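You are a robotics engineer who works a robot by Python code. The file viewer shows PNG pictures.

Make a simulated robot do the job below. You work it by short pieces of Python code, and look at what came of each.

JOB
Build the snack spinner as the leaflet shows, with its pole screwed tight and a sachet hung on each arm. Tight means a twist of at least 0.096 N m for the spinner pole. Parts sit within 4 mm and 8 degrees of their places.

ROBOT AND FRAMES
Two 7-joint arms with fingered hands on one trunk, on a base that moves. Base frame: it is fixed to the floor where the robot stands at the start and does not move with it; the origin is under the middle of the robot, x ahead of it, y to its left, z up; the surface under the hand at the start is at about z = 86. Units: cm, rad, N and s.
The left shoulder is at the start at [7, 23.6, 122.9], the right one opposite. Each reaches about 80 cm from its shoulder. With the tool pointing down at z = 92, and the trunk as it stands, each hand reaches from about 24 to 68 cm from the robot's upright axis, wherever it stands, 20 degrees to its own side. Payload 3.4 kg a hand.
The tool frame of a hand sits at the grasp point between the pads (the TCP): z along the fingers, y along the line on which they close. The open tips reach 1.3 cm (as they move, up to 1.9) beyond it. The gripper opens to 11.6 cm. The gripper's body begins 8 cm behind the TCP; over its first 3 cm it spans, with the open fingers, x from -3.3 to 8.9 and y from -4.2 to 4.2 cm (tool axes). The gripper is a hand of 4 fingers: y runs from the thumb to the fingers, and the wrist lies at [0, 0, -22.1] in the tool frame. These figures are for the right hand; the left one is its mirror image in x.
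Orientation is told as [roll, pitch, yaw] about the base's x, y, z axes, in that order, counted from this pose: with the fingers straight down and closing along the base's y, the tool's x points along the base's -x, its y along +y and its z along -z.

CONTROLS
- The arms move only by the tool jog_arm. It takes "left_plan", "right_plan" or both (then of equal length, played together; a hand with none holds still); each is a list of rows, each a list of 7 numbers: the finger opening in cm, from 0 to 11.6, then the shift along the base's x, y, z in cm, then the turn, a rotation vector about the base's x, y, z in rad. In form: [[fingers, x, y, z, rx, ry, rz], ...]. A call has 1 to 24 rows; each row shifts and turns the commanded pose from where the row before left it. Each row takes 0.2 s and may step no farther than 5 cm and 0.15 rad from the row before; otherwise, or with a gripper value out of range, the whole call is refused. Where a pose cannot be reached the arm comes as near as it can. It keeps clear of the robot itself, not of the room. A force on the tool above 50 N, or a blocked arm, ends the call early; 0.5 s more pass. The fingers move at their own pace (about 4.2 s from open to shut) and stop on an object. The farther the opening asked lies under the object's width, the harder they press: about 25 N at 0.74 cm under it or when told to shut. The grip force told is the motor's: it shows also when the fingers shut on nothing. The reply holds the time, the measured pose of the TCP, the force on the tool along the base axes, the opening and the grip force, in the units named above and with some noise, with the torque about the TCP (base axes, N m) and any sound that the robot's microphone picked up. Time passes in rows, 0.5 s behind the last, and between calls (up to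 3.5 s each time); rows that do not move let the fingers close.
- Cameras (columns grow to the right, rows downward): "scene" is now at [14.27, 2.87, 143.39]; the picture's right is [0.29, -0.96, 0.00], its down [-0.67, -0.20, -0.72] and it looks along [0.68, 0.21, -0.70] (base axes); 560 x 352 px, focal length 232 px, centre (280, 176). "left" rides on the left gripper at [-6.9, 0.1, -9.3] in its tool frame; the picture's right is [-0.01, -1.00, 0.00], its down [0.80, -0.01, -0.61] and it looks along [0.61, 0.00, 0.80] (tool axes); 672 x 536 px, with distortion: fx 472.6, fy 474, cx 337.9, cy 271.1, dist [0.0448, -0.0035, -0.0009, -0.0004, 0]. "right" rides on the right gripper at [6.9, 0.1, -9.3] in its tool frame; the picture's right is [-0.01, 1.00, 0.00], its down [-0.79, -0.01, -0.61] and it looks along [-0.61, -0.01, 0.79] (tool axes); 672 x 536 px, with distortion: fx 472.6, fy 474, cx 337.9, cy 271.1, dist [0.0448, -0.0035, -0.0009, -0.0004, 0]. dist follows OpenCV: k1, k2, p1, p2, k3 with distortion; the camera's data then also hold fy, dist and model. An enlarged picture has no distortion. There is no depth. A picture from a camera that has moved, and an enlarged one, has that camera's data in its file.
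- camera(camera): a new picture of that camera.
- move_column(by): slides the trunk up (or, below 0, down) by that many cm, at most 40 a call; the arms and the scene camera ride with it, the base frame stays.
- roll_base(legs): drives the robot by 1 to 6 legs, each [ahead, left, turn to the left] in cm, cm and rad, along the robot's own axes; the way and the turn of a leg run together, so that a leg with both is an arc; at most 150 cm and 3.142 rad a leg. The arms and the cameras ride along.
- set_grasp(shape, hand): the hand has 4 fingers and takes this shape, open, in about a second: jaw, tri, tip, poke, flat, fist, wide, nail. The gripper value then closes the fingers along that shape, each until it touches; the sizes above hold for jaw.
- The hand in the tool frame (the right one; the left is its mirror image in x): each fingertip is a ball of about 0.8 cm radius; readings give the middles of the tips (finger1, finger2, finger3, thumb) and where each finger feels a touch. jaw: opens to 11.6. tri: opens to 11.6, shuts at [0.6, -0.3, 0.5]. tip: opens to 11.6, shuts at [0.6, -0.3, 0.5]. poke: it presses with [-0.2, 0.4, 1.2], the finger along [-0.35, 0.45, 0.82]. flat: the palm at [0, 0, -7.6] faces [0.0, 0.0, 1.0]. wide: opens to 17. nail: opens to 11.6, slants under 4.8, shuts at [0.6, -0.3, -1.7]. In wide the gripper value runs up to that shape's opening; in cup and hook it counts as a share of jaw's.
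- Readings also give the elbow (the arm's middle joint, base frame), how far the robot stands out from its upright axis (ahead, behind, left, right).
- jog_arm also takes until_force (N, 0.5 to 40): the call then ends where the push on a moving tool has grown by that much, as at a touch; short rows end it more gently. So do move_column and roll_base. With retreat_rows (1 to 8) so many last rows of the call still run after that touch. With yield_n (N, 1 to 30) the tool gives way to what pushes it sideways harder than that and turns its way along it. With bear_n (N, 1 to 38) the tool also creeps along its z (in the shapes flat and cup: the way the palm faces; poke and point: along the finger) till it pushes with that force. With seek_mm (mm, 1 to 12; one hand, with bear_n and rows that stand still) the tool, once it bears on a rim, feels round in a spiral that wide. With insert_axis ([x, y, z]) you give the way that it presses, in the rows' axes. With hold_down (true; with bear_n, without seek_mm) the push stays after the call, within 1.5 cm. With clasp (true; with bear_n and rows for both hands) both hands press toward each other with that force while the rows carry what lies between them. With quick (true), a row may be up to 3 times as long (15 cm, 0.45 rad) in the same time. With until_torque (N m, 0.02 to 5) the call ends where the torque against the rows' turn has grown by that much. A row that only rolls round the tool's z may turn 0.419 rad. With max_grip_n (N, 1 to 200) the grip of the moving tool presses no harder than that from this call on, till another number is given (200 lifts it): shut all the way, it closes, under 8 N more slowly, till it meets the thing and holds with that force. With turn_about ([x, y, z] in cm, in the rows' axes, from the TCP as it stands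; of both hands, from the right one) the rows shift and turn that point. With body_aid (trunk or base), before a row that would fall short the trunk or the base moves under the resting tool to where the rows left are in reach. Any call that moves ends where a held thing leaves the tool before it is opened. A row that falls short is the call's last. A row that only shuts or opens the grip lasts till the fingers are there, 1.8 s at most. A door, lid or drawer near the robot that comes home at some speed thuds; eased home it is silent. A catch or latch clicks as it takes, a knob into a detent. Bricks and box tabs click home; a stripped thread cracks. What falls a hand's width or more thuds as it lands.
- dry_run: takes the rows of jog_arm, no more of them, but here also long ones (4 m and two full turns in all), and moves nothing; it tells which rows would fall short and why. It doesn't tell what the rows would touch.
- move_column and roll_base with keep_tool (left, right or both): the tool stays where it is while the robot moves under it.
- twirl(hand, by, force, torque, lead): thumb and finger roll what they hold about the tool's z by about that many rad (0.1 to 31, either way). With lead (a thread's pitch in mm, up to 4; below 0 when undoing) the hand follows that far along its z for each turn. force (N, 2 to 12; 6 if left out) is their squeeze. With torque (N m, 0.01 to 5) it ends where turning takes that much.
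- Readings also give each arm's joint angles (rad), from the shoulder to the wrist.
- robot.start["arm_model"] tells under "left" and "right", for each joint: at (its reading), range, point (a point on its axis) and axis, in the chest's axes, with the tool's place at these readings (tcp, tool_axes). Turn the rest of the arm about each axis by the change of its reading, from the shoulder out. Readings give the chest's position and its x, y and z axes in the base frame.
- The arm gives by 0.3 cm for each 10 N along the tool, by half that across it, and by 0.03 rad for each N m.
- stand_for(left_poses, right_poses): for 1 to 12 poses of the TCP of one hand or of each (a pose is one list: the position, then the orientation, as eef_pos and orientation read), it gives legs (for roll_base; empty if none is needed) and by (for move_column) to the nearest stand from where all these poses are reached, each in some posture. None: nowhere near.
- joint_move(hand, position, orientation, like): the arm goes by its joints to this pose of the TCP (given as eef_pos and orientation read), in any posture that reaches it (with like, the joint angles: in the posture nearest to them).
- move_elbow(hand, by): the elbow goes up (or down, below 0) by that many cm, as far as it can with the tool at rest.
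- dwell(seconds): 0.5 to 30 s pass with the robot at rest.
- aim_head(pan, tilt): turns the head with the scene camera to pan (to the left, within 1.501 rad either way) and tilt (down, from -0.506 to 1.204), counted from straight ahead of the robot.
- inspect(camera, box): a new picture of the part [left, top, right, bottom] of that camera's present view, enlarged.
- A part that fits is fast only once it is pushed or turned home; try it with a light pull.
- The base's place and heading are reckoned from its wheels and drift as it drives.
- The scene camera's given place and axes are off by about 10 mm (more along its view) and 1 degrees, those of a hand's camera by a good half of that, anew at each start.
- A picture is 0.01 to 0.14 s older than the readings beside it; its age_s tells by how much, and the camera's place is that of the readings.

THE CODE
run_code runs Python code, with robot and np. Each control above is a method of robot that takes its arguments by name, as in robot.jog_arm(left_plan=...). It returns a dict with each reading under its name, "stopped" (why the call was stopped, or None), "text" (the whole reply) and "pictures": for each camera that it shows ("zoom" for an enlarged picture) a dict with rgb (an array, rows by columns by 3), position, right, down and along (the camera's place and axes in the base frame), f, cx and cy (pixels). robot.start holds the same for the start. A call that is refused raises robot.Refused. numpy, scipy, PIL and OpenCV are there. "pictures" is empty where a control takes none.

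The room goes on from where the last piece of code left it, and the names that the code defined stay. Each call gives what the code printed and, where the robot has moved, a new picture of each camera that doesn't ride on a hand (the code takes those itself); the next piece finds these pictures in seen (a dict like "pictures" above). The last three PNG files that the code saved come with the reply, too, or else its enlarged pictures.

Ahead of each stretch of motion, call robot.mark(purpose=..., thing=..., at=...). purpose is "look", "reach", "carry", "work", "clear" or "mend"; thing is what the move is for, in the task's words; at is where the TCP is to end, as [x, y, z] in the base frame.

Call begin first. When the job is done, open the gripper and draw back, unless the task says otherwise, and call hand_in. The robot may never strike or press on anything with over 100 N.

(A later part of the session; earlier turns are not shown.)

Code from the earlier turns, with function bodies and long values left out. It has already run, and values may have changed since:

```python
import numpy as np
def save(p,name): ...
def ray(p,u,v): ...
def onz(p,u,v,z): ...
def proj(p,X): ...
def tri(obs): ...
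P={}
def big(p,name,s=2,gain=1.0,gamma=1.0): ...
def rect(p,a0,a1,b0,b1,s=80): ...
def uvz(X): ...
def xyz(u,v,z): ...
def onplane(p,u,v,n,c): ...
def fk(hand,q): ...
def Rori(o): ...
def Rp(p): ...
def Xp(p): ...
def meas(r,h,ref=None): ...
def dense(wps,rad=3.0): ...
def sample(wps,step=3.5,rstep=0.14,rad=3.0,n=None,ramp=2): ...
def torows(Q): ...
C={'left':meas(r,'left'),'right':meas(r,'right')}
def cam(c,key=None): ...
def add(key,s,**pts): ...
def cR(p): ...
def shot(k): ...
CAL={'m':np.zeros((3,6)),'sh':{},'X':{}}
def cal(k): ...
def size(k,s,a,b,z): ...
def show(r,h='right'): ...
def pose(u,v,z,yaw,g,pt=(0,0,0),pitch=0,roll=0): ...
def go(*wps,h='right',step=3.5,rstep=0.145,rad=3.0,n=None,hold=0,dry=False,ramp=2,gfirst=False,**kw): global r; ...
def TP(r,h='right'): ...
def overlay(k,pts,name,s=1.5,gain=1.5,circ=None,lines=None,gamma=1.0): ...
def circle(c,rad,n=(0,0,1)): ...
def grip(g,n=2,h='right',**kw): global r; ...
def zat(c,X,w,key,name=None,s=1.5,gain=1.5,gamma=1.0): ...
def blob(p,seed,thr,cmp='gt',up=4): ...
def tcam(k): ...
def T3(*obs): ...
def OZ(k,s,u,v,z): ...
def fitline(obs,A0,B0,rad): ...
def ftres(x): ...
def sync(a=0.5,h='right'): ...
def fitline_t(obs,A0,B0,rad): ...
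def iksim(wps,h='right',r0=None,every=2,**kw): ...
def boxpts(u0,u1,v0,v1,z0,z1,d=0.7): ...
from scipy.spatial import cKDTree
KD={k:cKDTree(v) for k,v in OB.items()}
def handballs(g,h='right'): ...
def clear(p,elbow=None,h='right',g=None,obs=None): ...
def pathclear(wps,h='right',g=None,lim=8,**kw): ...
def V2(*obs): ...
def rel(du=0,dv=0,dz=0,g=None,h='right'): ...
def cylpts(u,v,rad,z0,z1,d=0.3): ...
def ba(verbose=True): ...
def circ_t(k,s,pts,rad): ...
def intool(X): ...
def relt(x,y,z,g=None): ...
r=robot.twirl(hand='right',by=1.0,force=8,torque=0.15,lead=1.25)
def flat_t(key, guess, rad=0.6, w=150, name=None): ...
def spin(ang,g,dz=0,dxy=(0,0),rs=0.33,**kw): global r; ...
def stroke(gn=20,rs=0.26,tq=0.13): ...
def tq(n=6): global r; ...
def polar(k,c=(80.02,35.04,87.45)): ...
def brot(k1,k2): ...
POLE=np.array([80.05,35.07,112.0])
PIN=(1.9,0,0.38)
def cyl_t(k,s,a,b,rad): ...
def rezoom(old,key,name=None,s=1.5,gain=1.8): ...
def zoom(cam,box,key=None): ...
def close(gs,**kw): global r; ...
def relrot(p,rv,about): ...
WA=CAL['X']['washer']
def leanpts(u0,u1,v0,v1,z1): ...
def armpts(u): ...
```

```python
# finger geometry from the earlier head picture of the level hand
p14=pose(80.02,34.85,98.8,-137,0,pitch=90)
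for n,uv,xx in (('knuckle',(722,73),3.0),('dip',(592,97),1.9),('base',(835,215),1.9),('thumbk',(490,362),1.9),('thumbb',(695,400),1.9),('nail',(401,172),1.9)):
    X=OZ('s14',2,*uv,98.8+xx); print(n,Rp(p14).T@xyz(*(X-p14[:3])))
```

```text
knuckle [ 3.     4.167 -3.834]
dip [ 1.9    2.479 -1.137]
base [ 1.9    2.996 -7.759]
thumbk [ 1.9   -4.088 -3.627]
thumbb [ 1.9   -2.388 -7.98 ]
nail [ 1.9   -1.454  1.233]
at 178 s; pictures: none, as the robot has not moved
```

```python
def handballs(g,h='right',g2=None):
    s=1 if h=='right' else -1; B=[]
    for x,gg in ((1.9,g),(-1.9,g if g2 is None else g2)):
        t=np.array([gg/2+0.8,0.5]); b=np.array([2.7,-7.9]); d=min(np.linalg.norm(t-b),9.34); e=(t-b)/np.linalg.norm(t-b); a=(4.43**2-4.92**2+d*d)/(2*d); k=b+a*e+np.sqrt(max(4.43**2-a*a,0))*np.array([e[1],-e[0]])
        L=[(t+(k-t)*f,0.8+0.1*f) for f in (0,.15,.3,.45,.6,.8)]+[(k,1.15)]+[(k+(b-k)*f,1.05) for f in (.25,.5,.75)]
        B+=[(s*x,sy*p[0],p[1],rr_) for sy in (1,-1) for p,rr_ in L]
    B+=[(x,yy,z,2.1) for x in (-1.4,1.4) for yy in (-2.3,0,2.3) for z in (-9.5,-12)]+[(0,0,-15,4),(0,0,-18,4.3),(0,0,-22.1,5.5)]
    B+=[(s*7.4,0,-10.2,1.8),(s*5,0,-10.8,1.2),(-s*4.2,0,-11,1.7),(-s*4.2,0,-13.5,1.7)]
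    return np.array(B)
def armpts(u): return np.vstack([boxpts(u-0.72,u+0.72,-6.75,-5.3,89,91.2,0.3),boxpts(u-0.85,u+0.7,-6.6,-4.95,86.9,89.15,0.3),boxpts(u-.15,u+.15,-16.1,-6.8,89.8,90.4,0.3)])
for i,u in ((1,55.6),(2,60.6),(3,65.58)): KD['a%d'%i]=cKDTree(armpts(u))
for i,v0 in ((1,-5.2),(2,2.8),(3,10.8)): KD['h%d'%i]=cKDTree(boxpts(71.35,73.7,v0,v0+6.5,86.9,89.5,0.3))
WA=np.array([67.59,-1.54,87.72]); near=['s1','s2','hub','h1','h2','a1','a2','a3','leaf']
res=[]
for pt_,pin in [(p_,PIN) for p_ in (0,-10,-20,-30,-40,-50,-55)]+[(p_,(-1.9,0,.38)) for p_ in (0,10,20,30,40,50,60,65)]:
    for yw in range(-180,180,5):
        c=clear(pose(*WA[:2],87.6,yw,4.5,pin,pitch=pt_),obs=near); res.append((min(c.values()),pt_,pin[0],yw,min(c,key=c.get)))
print(sorted(res)[::-1][:12])
res=[]
for pt_,pin in [(p_,PIN) for p_ in (-20,-25,-30,-35,-40,-45,-50)]:
    for yw in range(-100,60,5):
        for az in (-75,-65,-55,-45):
            q=WA[:2]+3.0*np.array([np.cos(np.radians(az)),np.sin(np.radians(az))])
            if abs(az-yw)>15: continue
            c=clear(pose(*q,87.8,yw,0.6,pin,pitch=pt_),obs=near); res.append((min(c.values()),pt_,yw,az,min(c,key=c.get)))
print(sorted(res)[::-1][:12])
```

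```text
[(-0.2, 60, -1.9, 155, 'a3'), (-0.2, -55, 1.9, -25, 'a3'), (-0.3, 65, -1.9, 155, 'a3'), (-0.3, 65, -1.9, 150, 'a3'), (-0.3, 65, -1.9, 145, 'a3'), (-0.3, 65, -1.9, 140, 'a3'), (-0.3, 65, -1.9, 135, 'a3'), (-0.3, 65, -1.9, 130, 'hub'), (-0.3, 50, -1.9, 155, 'a3'), (-0.3, 50, -1.9, 150, 's1'), (-0.3, 0, 1.9, 175, 's1'), (-0.3, 0, 1.9, -175, 's1')]
[(-0.8, -35, -50, -65, 's1'), (-0.8, -40, -40, -45, 's1'), (-0.8, -40, -45, -45, 's1'), (-0.8, -40, -45, -55, 's1'), (-0.8, -40, -50, -55, 's1'), (-0.8, -40, -55, -65, 's1'), (-0.8, -40, -60, -65, 's1'), (-0.8, -45, -50, -45, 's1'), (-0.8, -45, -50, -55, 's1'), (-0.8, -50, -50, -45, 's1'), (-0.9, -35, -40, -45, 's1'), (-0.9, -35, -60, -75, 's1')]
at 178 s; pictures: none, as the robot has not moved
```

```python
res=[]
for yw in range(40,170,5):
    for sx in (1,-1):
        for sy in (1,-1):
            c=clear(pose(*WA[:2],88.0,yw,1.8,(1.9*sx,1.7*sy,0.5)),obs=near); res.append((min(c.values()),yw,sx,sy,min(c,key=c.get)))
print(sorted(res)[::-1][:8])
for yw in (95,105,115):
  for q in ((65,1.2),(64.5,1.5),(64,2),(63.5,2.3)): print(yw,q,{k:v for k,v in clear(pose(*q,87.8,yw,3.6,(0,0,0.5)),obs=near).items() if v<3})
```

```text
[(0.3, 125, 1, -1, 'a3'), (0.3, 120, 1, -1, 's1'), (0.3, 115, 1, -1, 's1'), (0.2, 165, 1, 1, 's1'), (0.2, 110, 1, -1, 's1'), (0.2, 105, 1, -1, 's1'), (0.1, 160, 1, 1, 's1'), (0.1, 100, 1, -1, 's1')]
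95 (65, 1.2) {'s1': 0.4, 's2': 2.2, 'h1': 1.7, 'h2': 2.0}
95 (64.5, 1.5) {'s1': 0.9, 's2': 2.7, 'h1': 2.1, 'h2': 2.4}
95 (64, 2) {'s1': 1.4, 'h1': 2.6, 'h2': 2.8}
95 (63.5, 2.3) {'s1': 1.9, 'hub': 2.9, 'h1': 2.9}
105 (65, 1.2) {'s1': 0.2, 's2': 2.6, 'h1': 1.5, 'h2': 2.4, 'a2': 2.5}
105 (64.5, 1.5) {'s1': 0.7, 'h1': 1.9, 'h2': 2.7, 'a2': 2.7}
105 (64, 2) {'s1': 1.2, 'hub': 2.7, 'h1': 2.4, 'h2': 2.7}
105 (63.5, 2.3) {'s1': 1.8, 'hub': 2.3, 'h1': 2.8, 'h2': 2.9}
115 (65, 1.2) {'s1': 0.3, 's2': 2.4, 'h1': 1.4, 'h2': 2.0, 'a2': 1.8, 'a3': 2.7}
115 (64.5, 1.5) {'s1': 0.8, 's2': 2.6, 'hub': 2.7, 'h1': 1.9, 'h2': 2.2, 'a2': 2.1}
115 (64, 2) {'s1': 1.4, 's2': 2.9, 'hub': 2.2, 'h1': 2.4, 'h2': 2.4, 'a2': 2.6}
115 (63.5, 2.3) {'s1': 1.9, 'hub': 1.9, 'h1': 2.9, 'h2': 2.8, 'a2': 2.9}
at 178 s; pictures: none, as the robot has not moved
```

```python
res=[]
for yw in range(80,130,5):
    for g in (1.8,2.6,3.2,3.6):
        cs=[clear(pose(*WA[:2],z,yw,g,(1.9,-g/2-0.8,0.5)),obs=near) for z in (88,89,90)]
        res.append((min(min(c.values()) for c in cs),yw,g,{k:min(c[k] for c in cs) for k in ('s1','h1','a3')}))
for x_ in sorted(res,key=lambda a:-a[0])[:5]: print(x_)
robot.mark(purpose="clear", thing="sleeve", at=list(xyz(79,30,108)))
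grip(4.0,1)
print(r['right_joint angles'])
```

```text
(0.3, 110, 3.6, {'s1': 0.3, 'h1': 2.0, 'a3': 1.8})
(0.3, 125, 2.6, {'s1': 0.3, 'h1': 2.0, 'a3': 0.4})
(0.2, 100, 3.6, {'s1': 0.2, 'h1': 1.9, 'a3': 2.6})
(0.2, 105, 3.6, {'s1': 0.2, 'h1': 1.9, 'a3': 2.2})
(0.2, 110, 3.2, {'s1': 0.2, 'h1': 1.9, 'a3': 1.6})
t 179.6 stop None | uvz [ 80.08  36.31 102.06] rpy [  0.5 -47.   79.6] dcmd [-0.02  0.03  0.  ] | w 3.9 gf 0.0 F [-0.2  0.4 -0.1] T [-0.02 -0.01 -0.01]
   left_mean force [0.14, -0.1, -0.15]
   right_mean force [0.31, -0.44, 0.35]
   right joints allow a turn about the tool's z of [3.84, -3.84]
[[1.91, 2.76, 0.47], [-1.89, 2.64, 0.41], [-1.91, -2.6, 0.37], [1.78, -2.83, 0.52]]
[1.189, 0.438, -1.744, 1.473, -1.44, 0.456, 0.967]
at 180 s; pictures: scene
```

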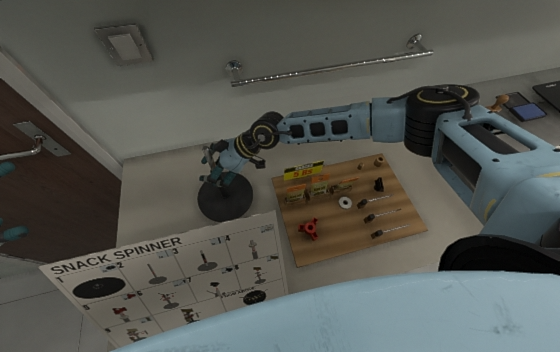

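```python
r=robot.set_grasp(shape='jaw',hand='right'); C['right'][6]=11.6
TH_=(1.9,-2.6,0.5)
W=[rel(-1,-5.5,3,g=6),pose(72,15,107,95,3.6,pitch=-20),pose(WA[0]-2,WA[1]+1,101,108,3.6,TH_),pose(WA[0]-1.3,WA[1]+0.3,91.3,108,3.6,TH_)]
pathclear(W,lim=4)
robot.mark(purpose="reach", thing="washer", at=list(xyz(65,0,88.5)))
go(*W,step=3.5,hold=1)
big(cam('right','R39'),'a.png',1,1.5)
zat('right',WA,240,'r39','b.png',1.5,1.5)
zat('scene',WA+[0,0,4],93,'s39','c.png',2,1.5)
```

```text
{'s1': (1.0, 50), 'pole': (1.6, 0), 'a2': (1.7, 52), 'a3': (3.3, 52)} 54
t 185.2 stop None | uvz [63.35 -0.29 91.83] rpy [  0.    0.1 107.9] dcmd [ 0.12 -0.06  0.03] | w 3.61 gf 0.0 F [ 0.7 -0.7  0.4] T [-0.02  0.02 -0.03]
   right joints allow a turn about the tool's z of [2.269, -3.84]
at 185 s; pictures: scene, a.png, b.png, c.png
```

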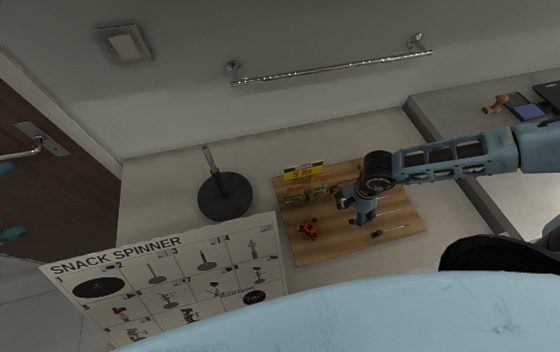

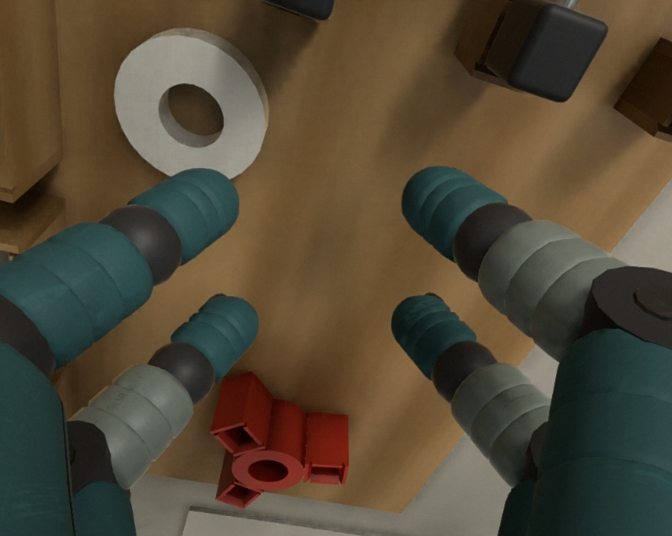

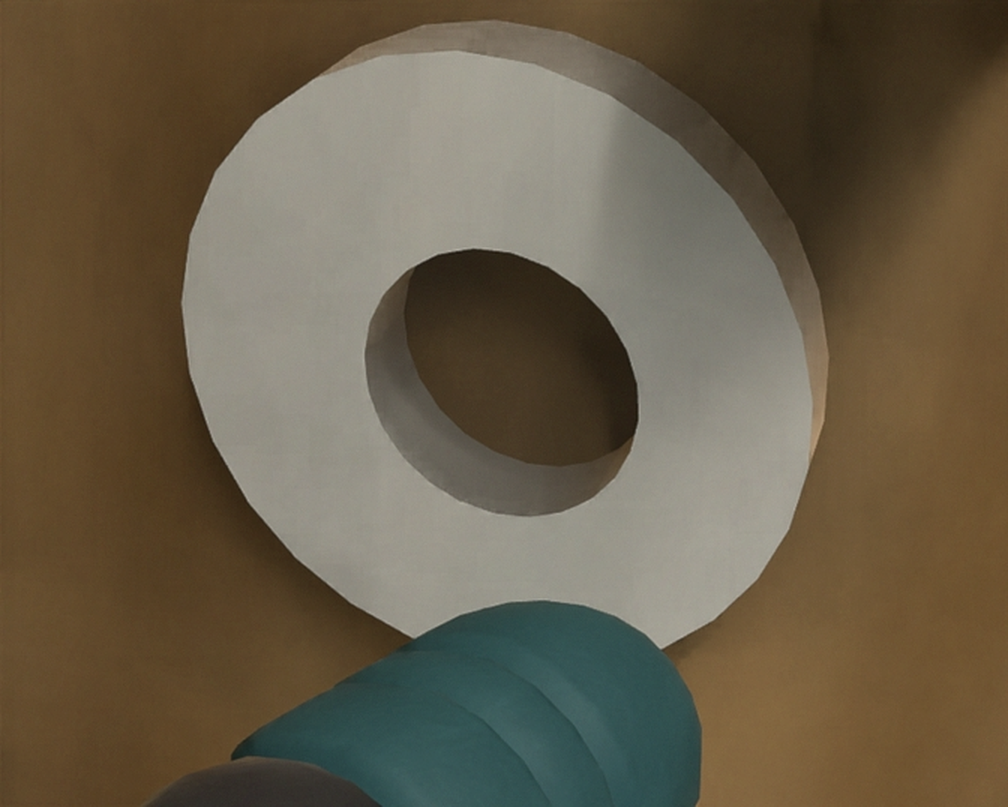

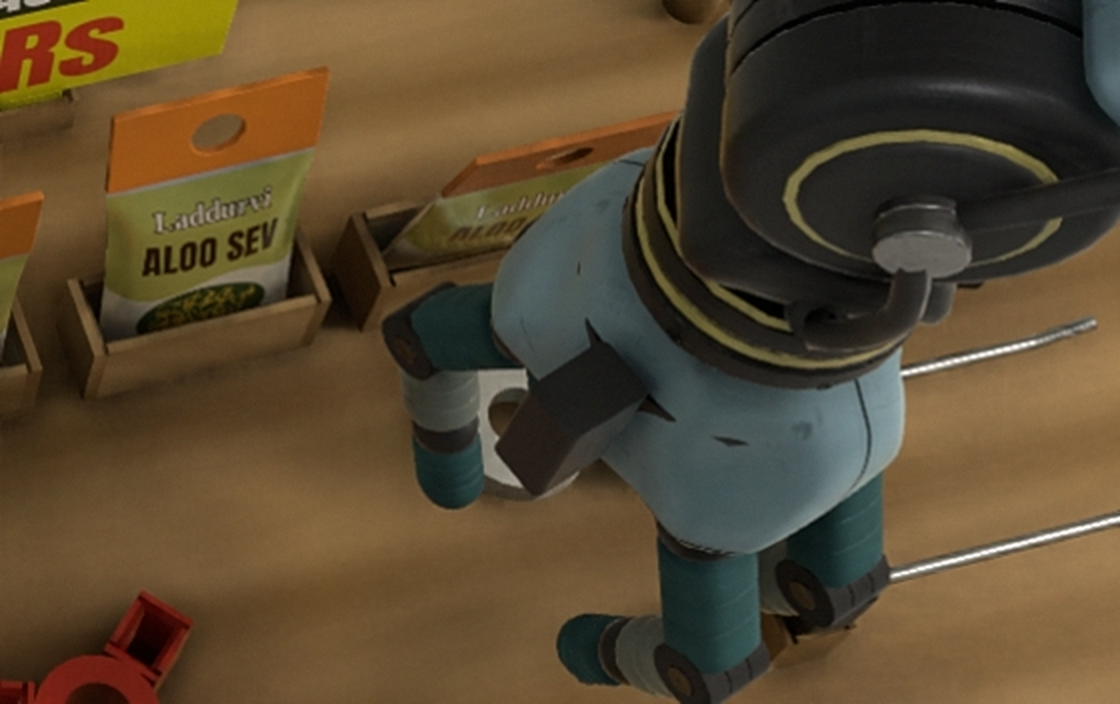

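```python
big(zoom('right',[190,365,380,517],'r39h'),'a.png',1.5,2)
big(zoom('right',[440,0,630,152],'r39a'),'b.png',1.5,2.5)
add('r39',1.5,washer=(502,385)); add('R39',1,hub=(267.7,470.3))
ba(['washer','hub'])
c=circ_t('r39',1.5,[(182,300),(215,172),(455,51),(690,152),(812,400),(760,577),(296,557),(214,442)],2.0); x,M=TP(r); print(c,uvz(x+M@c))
c=circ_t('r39',1.5,[(365,357),(473,249),(638,400),(530,516),(605,305),(410,468)],0.86); print(c,uvz(x+M@c))
c=circ_t('r39',1.5,[(375,42),(495,20),(640,62),(750,158),(828,355),(820,290)],2.0); print('bottom',c,uvz(x+M@c))
```

```text
cam [ 6.973  0.446 -8.858] [0.0023, 0.0034, -0.0034] rms 0.9 outl []
hub [62.2  12.22 89.39] [0.06 0.08 0.09]
washer [67.6  -1.59 87.7 ] [0.04 0.04 0.1 ]
[ 2.465 -3.588  4.055] [67.528 -1.545 87.78 ]
[ 2.571 -3.494  3.761] [67.471 -1.675 88.074]
bottom [ 2.439 -3.61   5.073] [67.542 -1.516 86.762]
at 185 s; pictures: a.png, b.png
```

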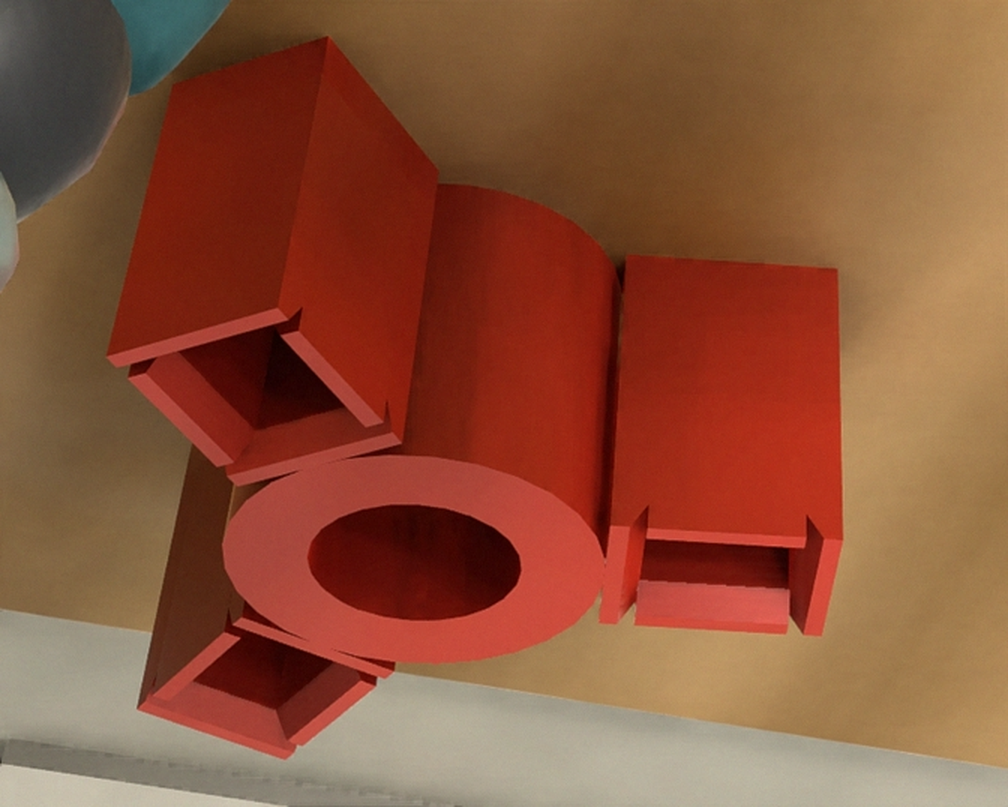

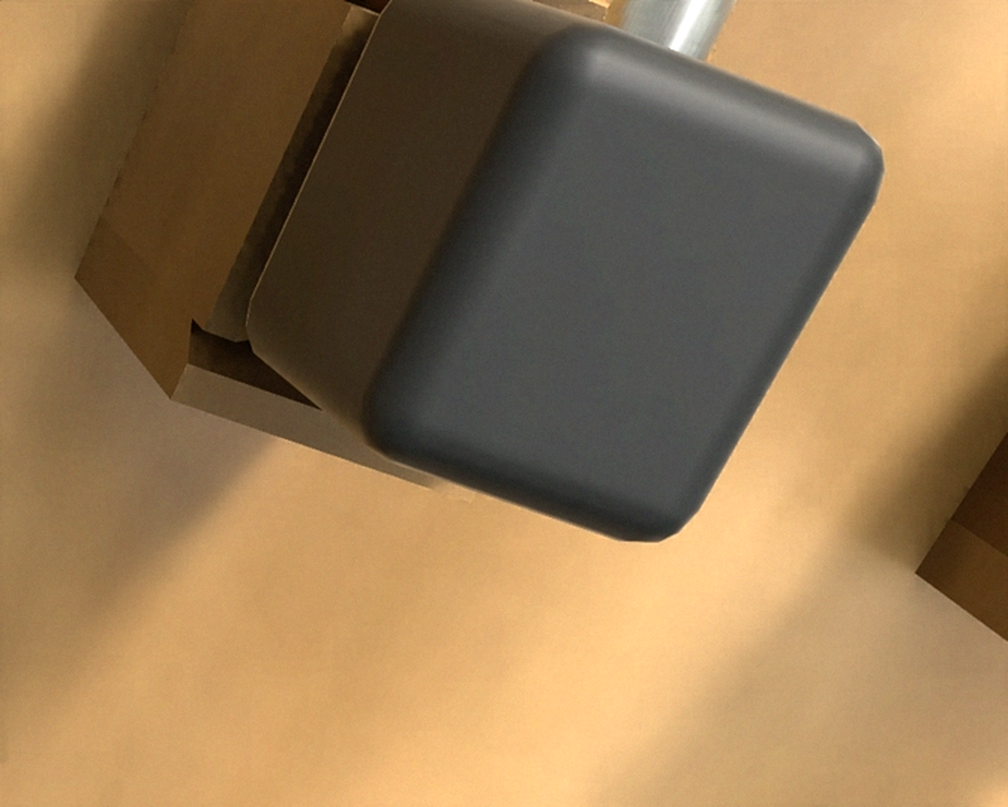

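```python
sync(0.6); WA=np.array([67.57,-1.57,87.72])
go(pose(WA[0]-0.1,WA[1],89.3,108,3.6,TH_),pose(WA[0]-0.1,WA[1],87.85,108,3.6,TH_),step=0.6,rad=0.5,until_force=2.5)
big(cam('right','R40'),'a.png',1,1.5)
```

```text
t 187.6 stop None | uvz [64.3  -0.35 88.19] rpy [  0.    0.1 107.9] dcmd [-0.11  0.22 -0.16] | w 3.61 gf 0.1 F [0.1 0.8 0. ] T [ 0.01 -0.   -0.02]
   right joints allow a turn about the tool's z of [2.269, -3.84]
at 188 s; pictures: scene, a.png
```

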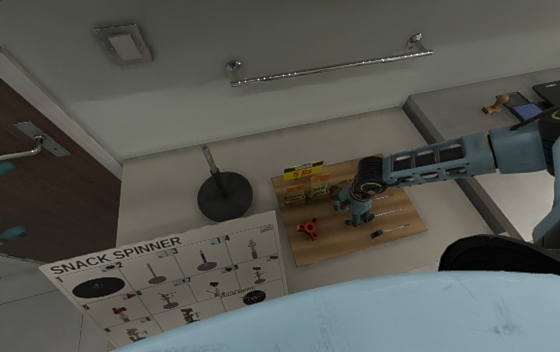

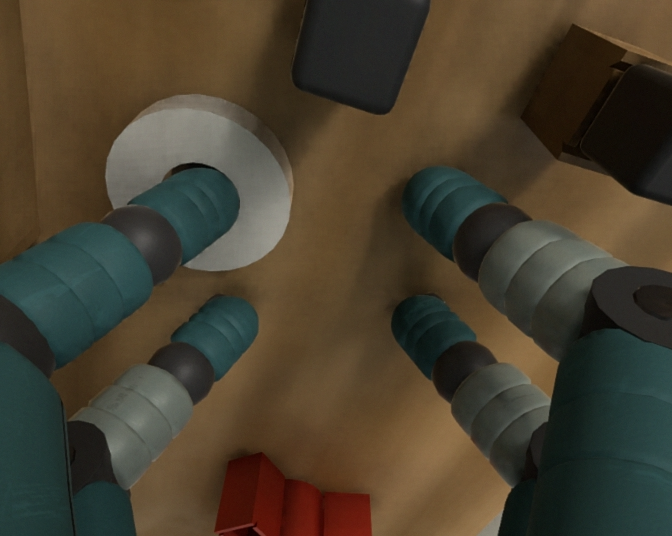

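```python
robot.mark(purpose="work", thing="washer", at=list(xyz(60.8,3,88.3)))
go(rel(-3.5,3.4,0),step=1.5)
robot.mark(purpose="reach", thing="washer", at=list(xyz(64,2,88.1)))
go(rel(dz=2.0),pose(64.0,1.9,89.5,108,4.0,(0,0,0.5)),step=1.5,rad=0.7,hold=1)
zat('right',(64,1.9,87.7),280,'r41','a.png',1.5,1.5)
```

```text
t 189.3 stop None | uvz [60.75  2.73 88.19] rpy [  0.    0.1 107.9] dcmd [-0.16 -0.1  -0.16] | w 3.61 gf 0.0 F [0.5 0.  1.2] T [-0.   -0.02  0.03]
   right_touch [[1.71, 2.84, 1.48], [-2.17, 2.86, 1.36], None, None]
   right joints allow a turn about the tool's z of [2.094, -4.189]
t 190.9 stop None | uvz [63.85  2.06 89.86] rpy [  0.    0.1 107.9] dcmd [-0.15  0.16 -0.14] | w 3.92 gf 0.1 F [-0.3 -0.5 -0.3] T [0. 0. 0.]
   right joints allow a turn about the tool's z of [2.269, -4.014]
at 191 s; pictures: scene, a.png
```

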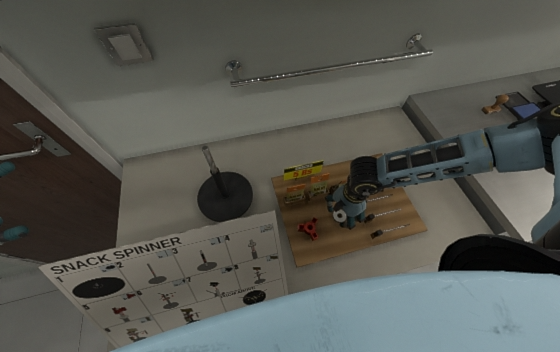

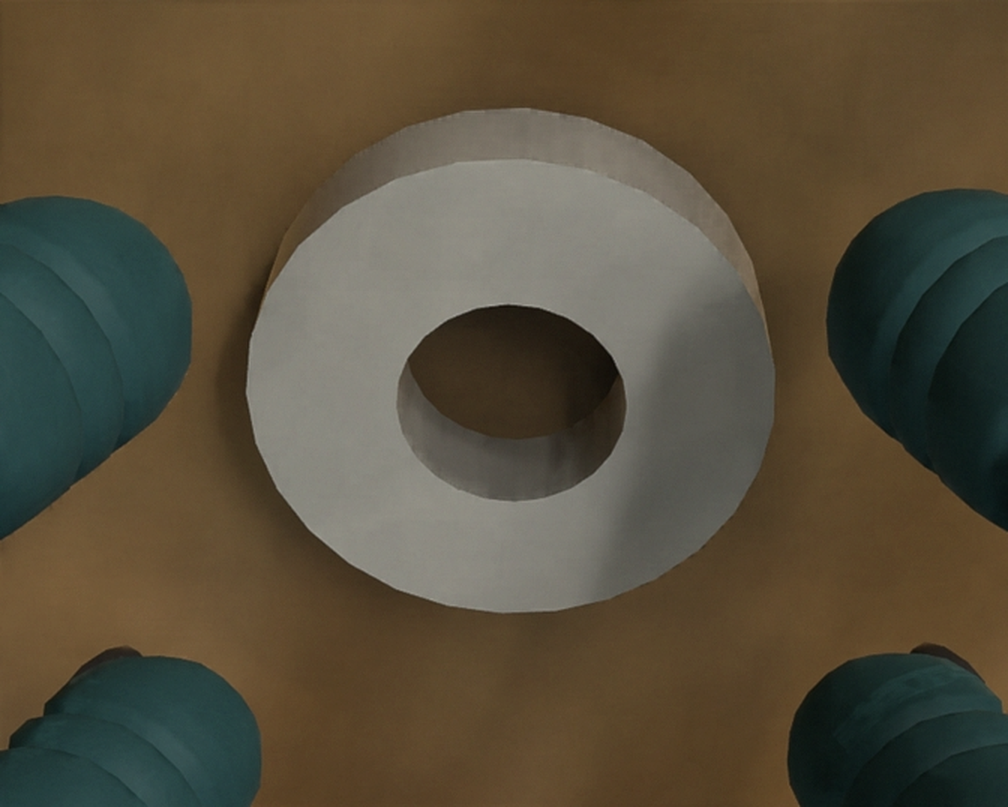

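```python
c=circ_t('r41',1.5,[(246,390),(292,250),(458,162),(650,193),(775,380),(735,523),(505,613),(308,531)],2.0); x,M=TP(r); print(c,uvz(x+M@c))
go(relt(-0.0+c[0],c[1],1.68),step=0.6)
close([3.4,2.9,2.5,2.15,1.8,1.45,1.45])
zoom('right',[170,150,480,398],'r42'); big(P['r42'],'a.png',1.5,1.5)
```

```text
[ 0.151 -0.047  2.108] [63.946  1.924 87.753]
t 192.2 stop None | uvz [64.09  1.93 88.29] rpy [  0.    0.1 107.9] dcmd [-0.01  0.16 -0.03] | w 3.92 gf 0.1 F [-0.2  0.  -0.2] T [-0.04  0.04  0.01]
   right joints allow a turn about the tool's z of [2.269, -4.014]
t 194.0 stop None | uvz [64.07  1.93 88.34] rpy [  0.    0.1 107.9] dcmd [-0.03  0.16  0.02] | w 2.52 gf 5.3 F [-0.6 -0.2  2.3] T [0.01 0.02 0.02]
   left_mean force [0.07, 0.09, 0.09]
   right_mean force [0.15, 0.08, 1.48]
   right_touch [[1.4, 1.28, 0.6], [-1.4, 1.37, 0.59], [-1.48, -1.14, 0.6], [1.62, -1.41, 0.57]]
   right joints allow a turn about the tool's z of [2.269, -4.014]
[[1.86, 1.58, 0.3], [-1.85, 1.63, 0.34], [-1.9, -1.67, 0.34], [1.85, -1.93, 0.38]]
at 194 s; pictures: scene, a.png
```

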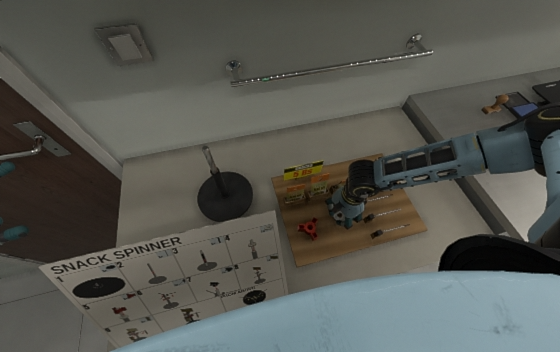

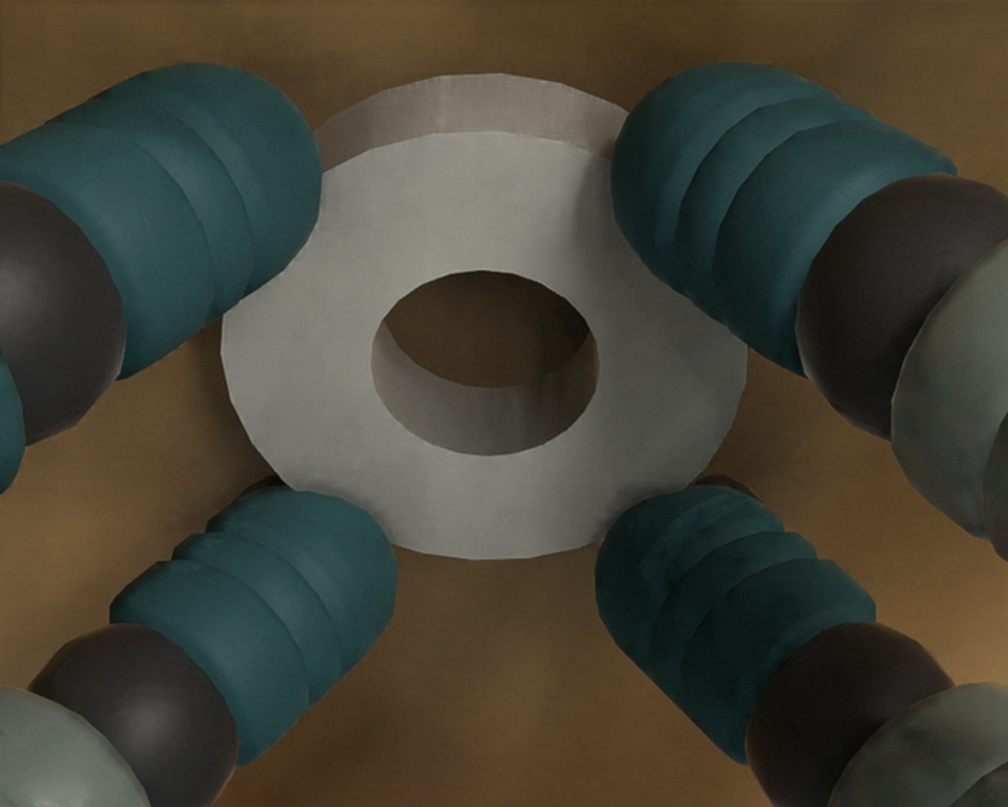

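```python
go(rel(g=2.9),rel(dz=-0.42,g=2.9),n=4,rad=0,gfirst=True,hold=2)
print(r['right_fingertips'])
close([2.5,2.15,1.8,1.45,1.1,1.1])
rezoom('r42','r43','a.png',gain=1.5)
```

```text
t 195.7 stop None | uvz [63.78  1.84 88.06] rpy [ -0.1   0.2 107.9] dcmd [-0.31  0.07  0.16] | w 2.92 gf 0.0 F [ 0.7 -0.3  6.1] T [-0.06 -0.07  0.  ]
   left_mean force [0.02, 0.38, -0.22]
   right_mean force [0.25, -0.37, 5.82]
   right_touch [[1.57, 1.82, 1.05], [-1.37, 1.18, 0.37], [-1.65, -1.63, 0.6], [1.72, -2.24, 1.24]]
   right joints allow a turn about the tool's z of [2.269, -4.014]
[[1.95, 1.96, 0.28], [-1.92, 1.84, 0.29], [-1.95, -1.87, 0.23], [1.87, -2.14, 0.39]]
t 197.4 stop None | uvz [63.79  1.91 88.25] rpy [ -0.1   0.2 107.9] dcmd [-0.3   0.13  0.35] | w 2.3 gf 24.7 F [-1.2 -0.1 13.5] T [-0.03 -0.07  0.03]
   left_mean force [0.07, 0.0, 0.02]
   right_mean force [0.71, -0.11, 7.64]
   right_touch [[1.54, 1.24, 0.93], [-1.34, 0.98, 0.96], [-1.43, -1.07, 0.8], [1.6, -1.36, 0.86]]
   right joints allow a turn about the tool's z of [2.269, -4.014]
[[1.85, 1.29, 0.22], [-1.88, 0.98, 0.09], [-1.91, -1.19, 0.16], [2.06, -1.48, 0.07]]
at 197 s; pictures: scene, a.png
```

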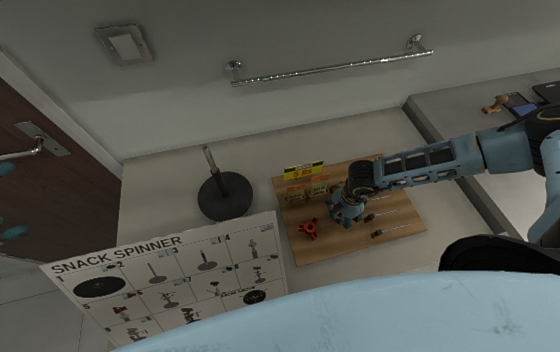

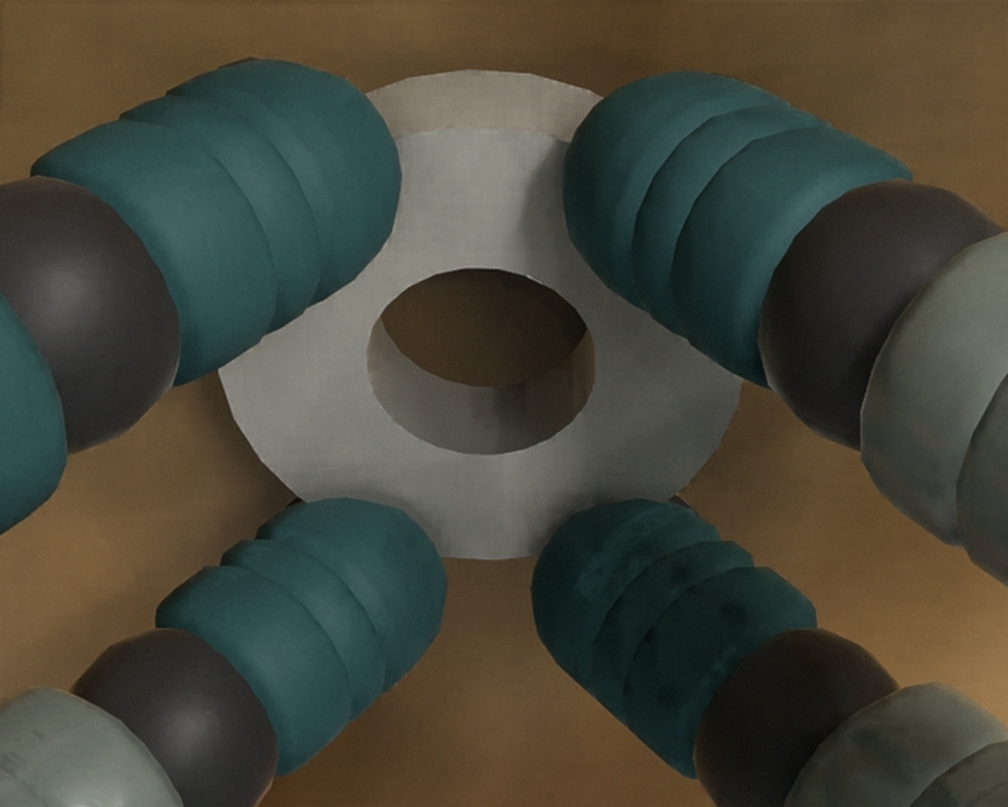

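```python
go(rel(dz=1.3),step=0.4,hold=2); print(r['right_fingertips'])
rezoom('r42','r44','a.png',gain=1.5)
zat('left',(64,1.9,88.5),112,'l44','b.png',1.5,1.5)
```

```text
t 199.2 stop None | uvz [63.95  1.81 89.19] rpy [  0.    0.1 107.9] dcmd [-0.15  0.04 -0.01] | w 2.14 gf 24.8 F [-0.4 -0.4 -0.4] T [-0.   -0.03  0.  ]
   left_mean force [0.17, 0.01, -0.03]
   right_mean force [0.05, -0.21, 0.26]
   right_touch [[1.44, 1.22, 1.05], [-1.38, 0.88, 0.98], [-1.55, -1.32, 1.0], [1.67, -1.32, 0.92]]
   right joints allow a turn about the tool's z of [2.269, -4.014]
[[1.93, 1.28, 0.18], [-1.88, 0.95, 0.15], [-1.88, -1.3, 0.14], [1.94, -1.17, 0.13]]
at 199 s; pictures: scene, a.png, b.png
```

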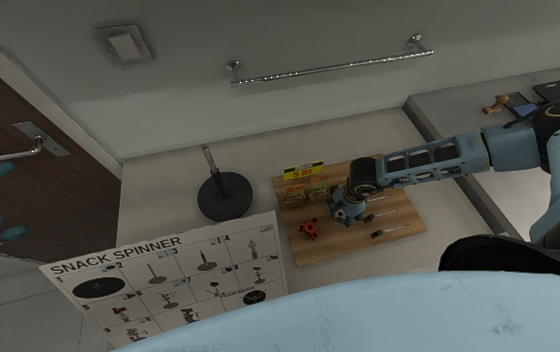

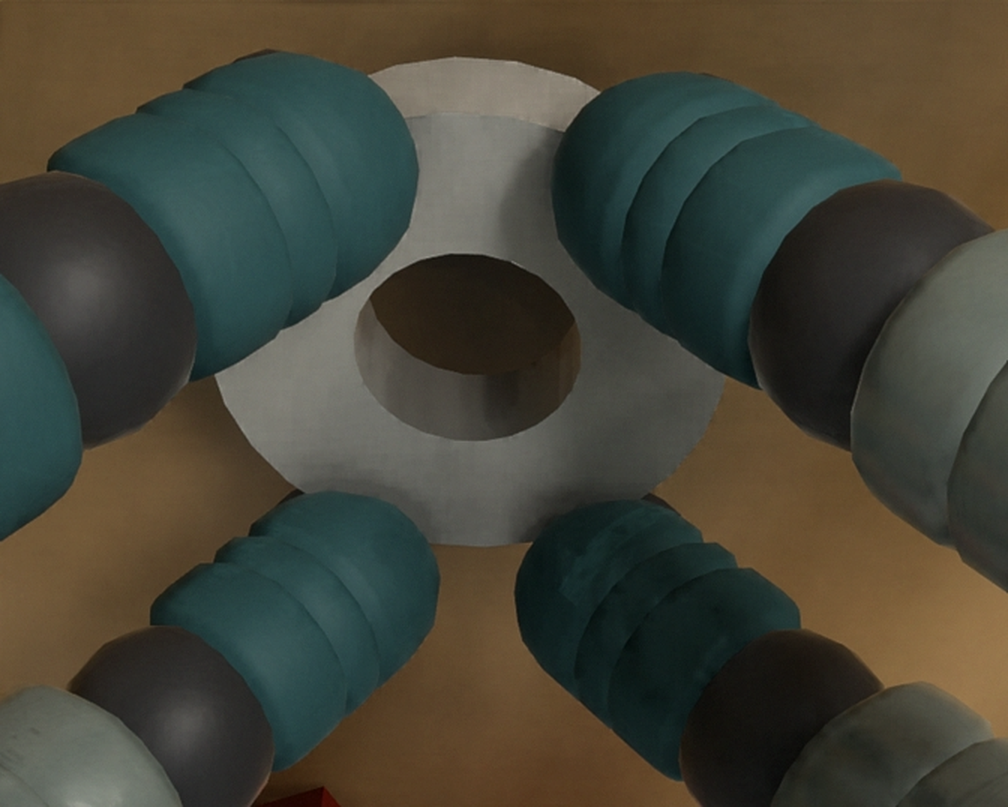

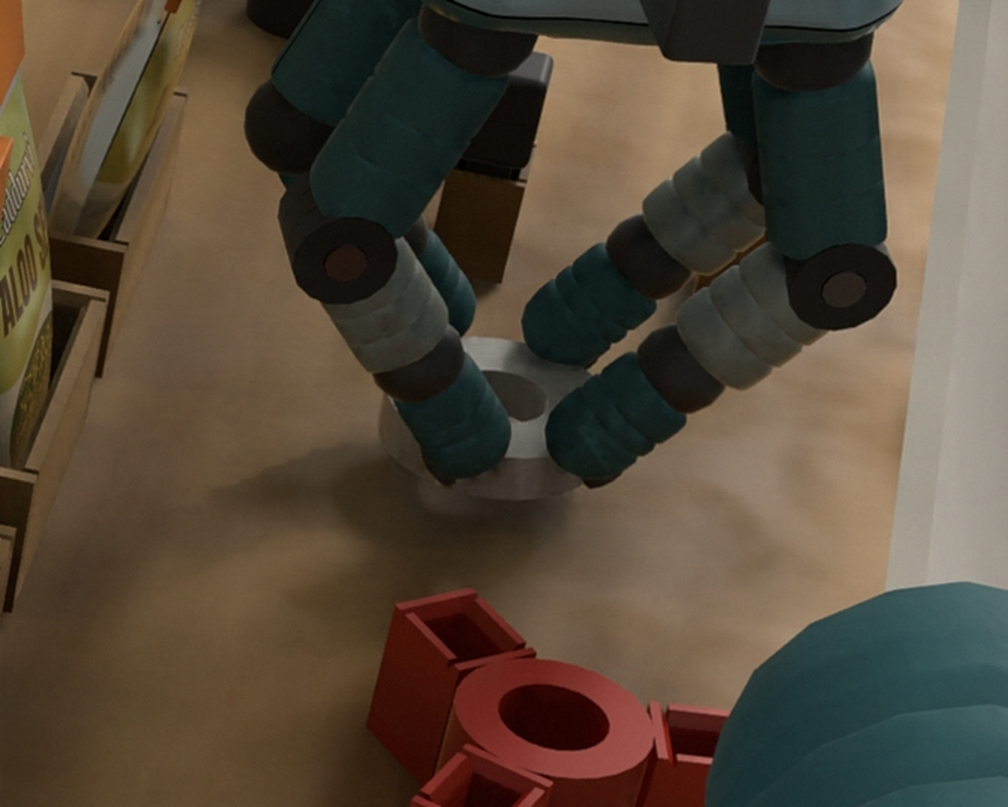

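```python
robot.mark(purpose="carry", thing="washer", at=list(xyz(*POLE[:2],105)))
c0=flat_t('r45',(0.05,-0.2,0.68),0.88,w=200); print(c0)
go(rel(dz=4),step=1.5)
c1=flat_t('r45',(0.05,-0.2,0.68),0.88,w=200,name='a.png'); print(c1)
if np.linalg.norm(c1-c0)<0.1 and not r['stopped']:
    WT=c1
    W=[rel(0,1,10),pose(76,22,115,108,1.1,WT),pose(*POLE[:2],115,108,1.1,WT)]
    pathclear(W,lim=6)
    go(*W,step=3,rad=6,ramp=3,hold=1)
    zoom('right',[200,100,450,330],'r46'); big(P['r46'],'a.png',1.5,1.5)
    zat('left',POLE+[0,0,1.5],130,'l46','b.png',1.5,1.5); zat('scene',POLE+[0,0,1.5],93,'s46','c.png',2,1.5)
```

```text
[ 0.054 -0.203  0.806]
t 200.7 stop None | uvz [64.02  1.71 93.25] rpy [  0.    0.1 107.9] dcmd [-0.07 -0.06  0.05] | w 2.12 gf 25.1 F [0.  0.2 0.8] T [ 0.01 -0.02 -0.01]
   right_touch [[1.39, 1.19, 1.04], [-1.41, 0.92, 1.0], [-1.52, -1.42, 1.04], [1.83, -1.16, 0.95]]
   right joints allow a turn about the tool's z of [2.269, -3.84]
[ 0.075 -0.234  0.792]
{'s1': (0.7, 2), 's2': (4.6, 0), 'hub': (4.5, 0), 'pole': (2.5, 47), 'h1': (5.5, 0), 'h2': (5.9, 0), 'a2': (4.6, 0), 'a3': (4.5, 0)} 52
t 205.2 stop None | uvz [ 79.77  35.04 115.8 ] rpy [  0.1   0.2 107.9] dcmd [-0.04 -0.03  0.01] | w 2.11 gf 25.3 F [-0.2 -0.1 -0.1] T [-0.02  0.03  0.01]
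   right_touch [[1.41, 1.21, 0.97], [-1.38, 0.95, 0.94], [-1.57, -1.23, 1.07], [1.8, -1.24, 0.95]]
   right joints allow a turn about the tool's z of [2.094, -3.84]
at 205 s; pictures: scene, a.png, b.png, c.png
```

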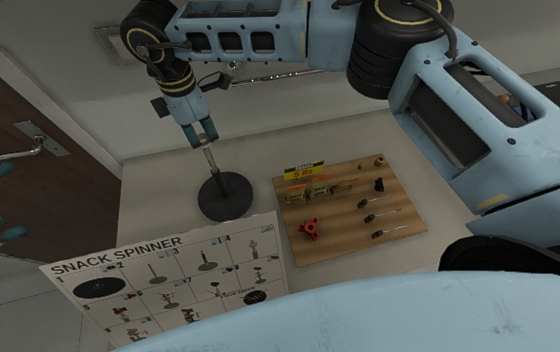

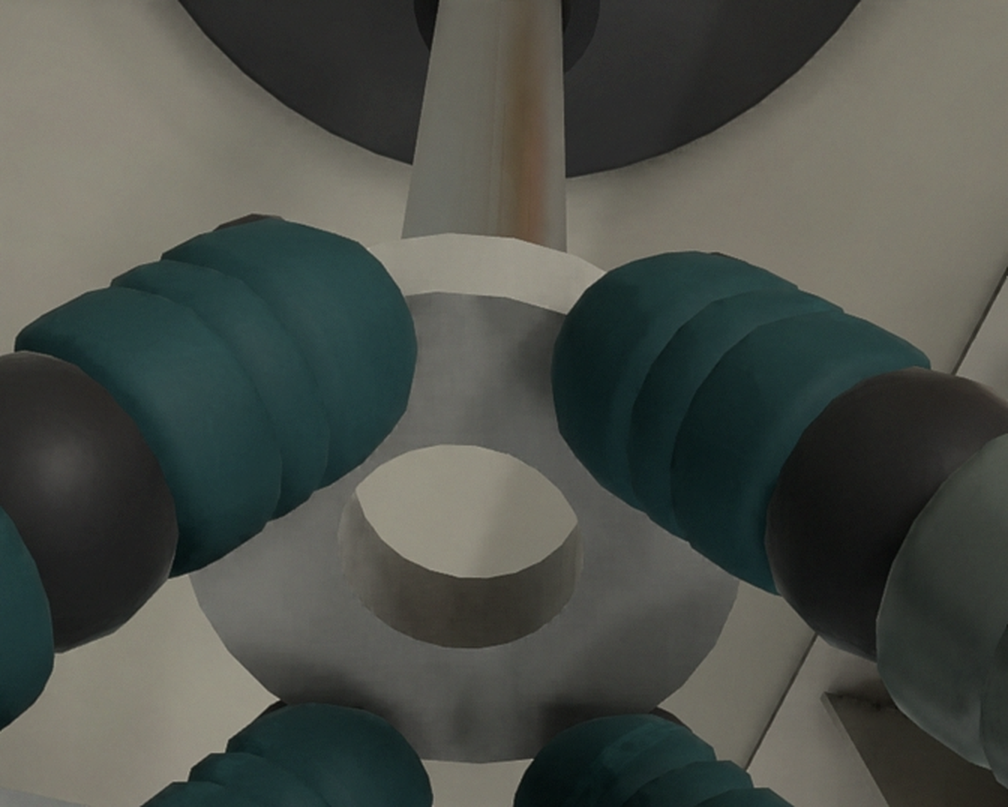

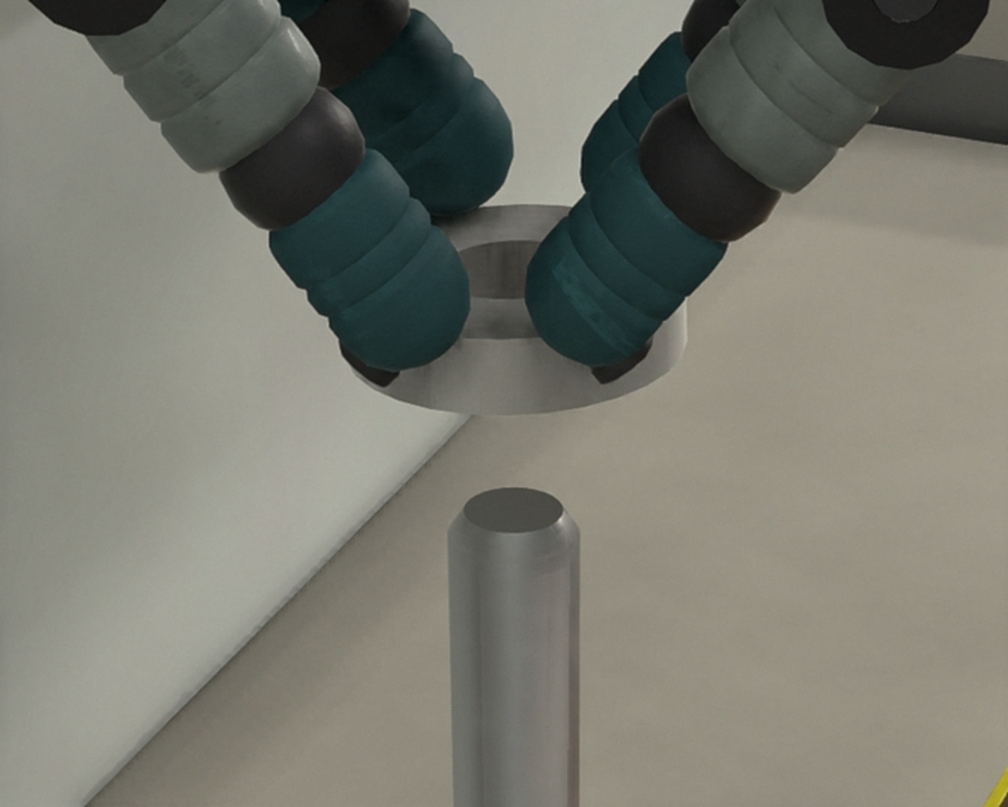

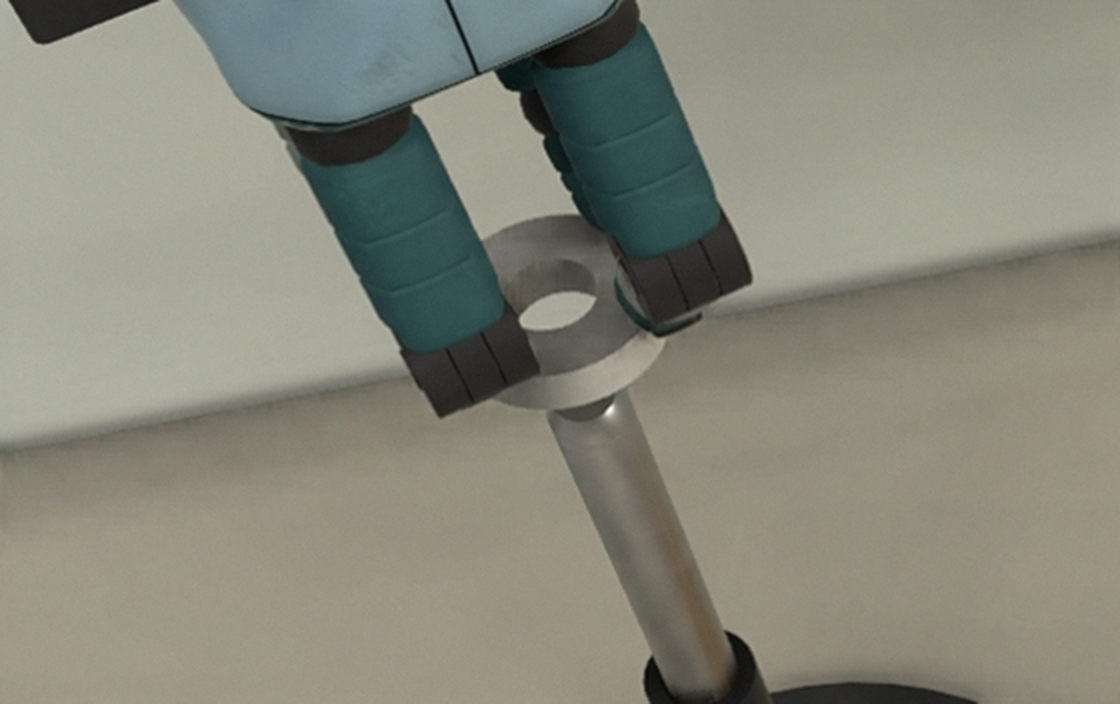

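```python
d=V2(('l46',1.5,513.5,510),('s46',2,585,402))-V2(('l46',1.5,512.5,320),('s46',2,552,295)); print(d)
go(rel(d[0],d[1],-1.5),rel(d[0],d[1],-10.75),step=0.6,rad=0.5,until_force=4)
zat('left',POLE-[0,0,5],200,'l47','b.png',1.5,1.5); big(cam('right','R47'),'a.png',1,1.5)
```

```text
[-0.08   0.216]
t 208.2 stop stopped in row 11 (right hand): the force on the tool changed by as much as was asked; the commanded pose now lies on the row's line, as far along as the tool got | uvz [ 79.56  35.38 110.85] rpy [  0.    0.2 107.9] dcmd [-0.17  0.1   5.81] | w 2.1 gf 24.9 F [ 2.9 -4.  -2.1] T [-0.03 -0.07 -0.02]
   right_touch [[1.32, 1.08, 0.97], [-1.41, 0.79, 1.06], [-1.35, -1.32, 1.1], [1.67, -1.3, 1.07]]
   right joints allow a turn about the tool's z of [2.094, -3.84]
   stopped in row 11 (right hand) the force on the tool changed by as much as was asked; the commanded pose now lies on the row's line, as far along as the tool got
at 208 s; pictures: scene, b.png, a.png
```

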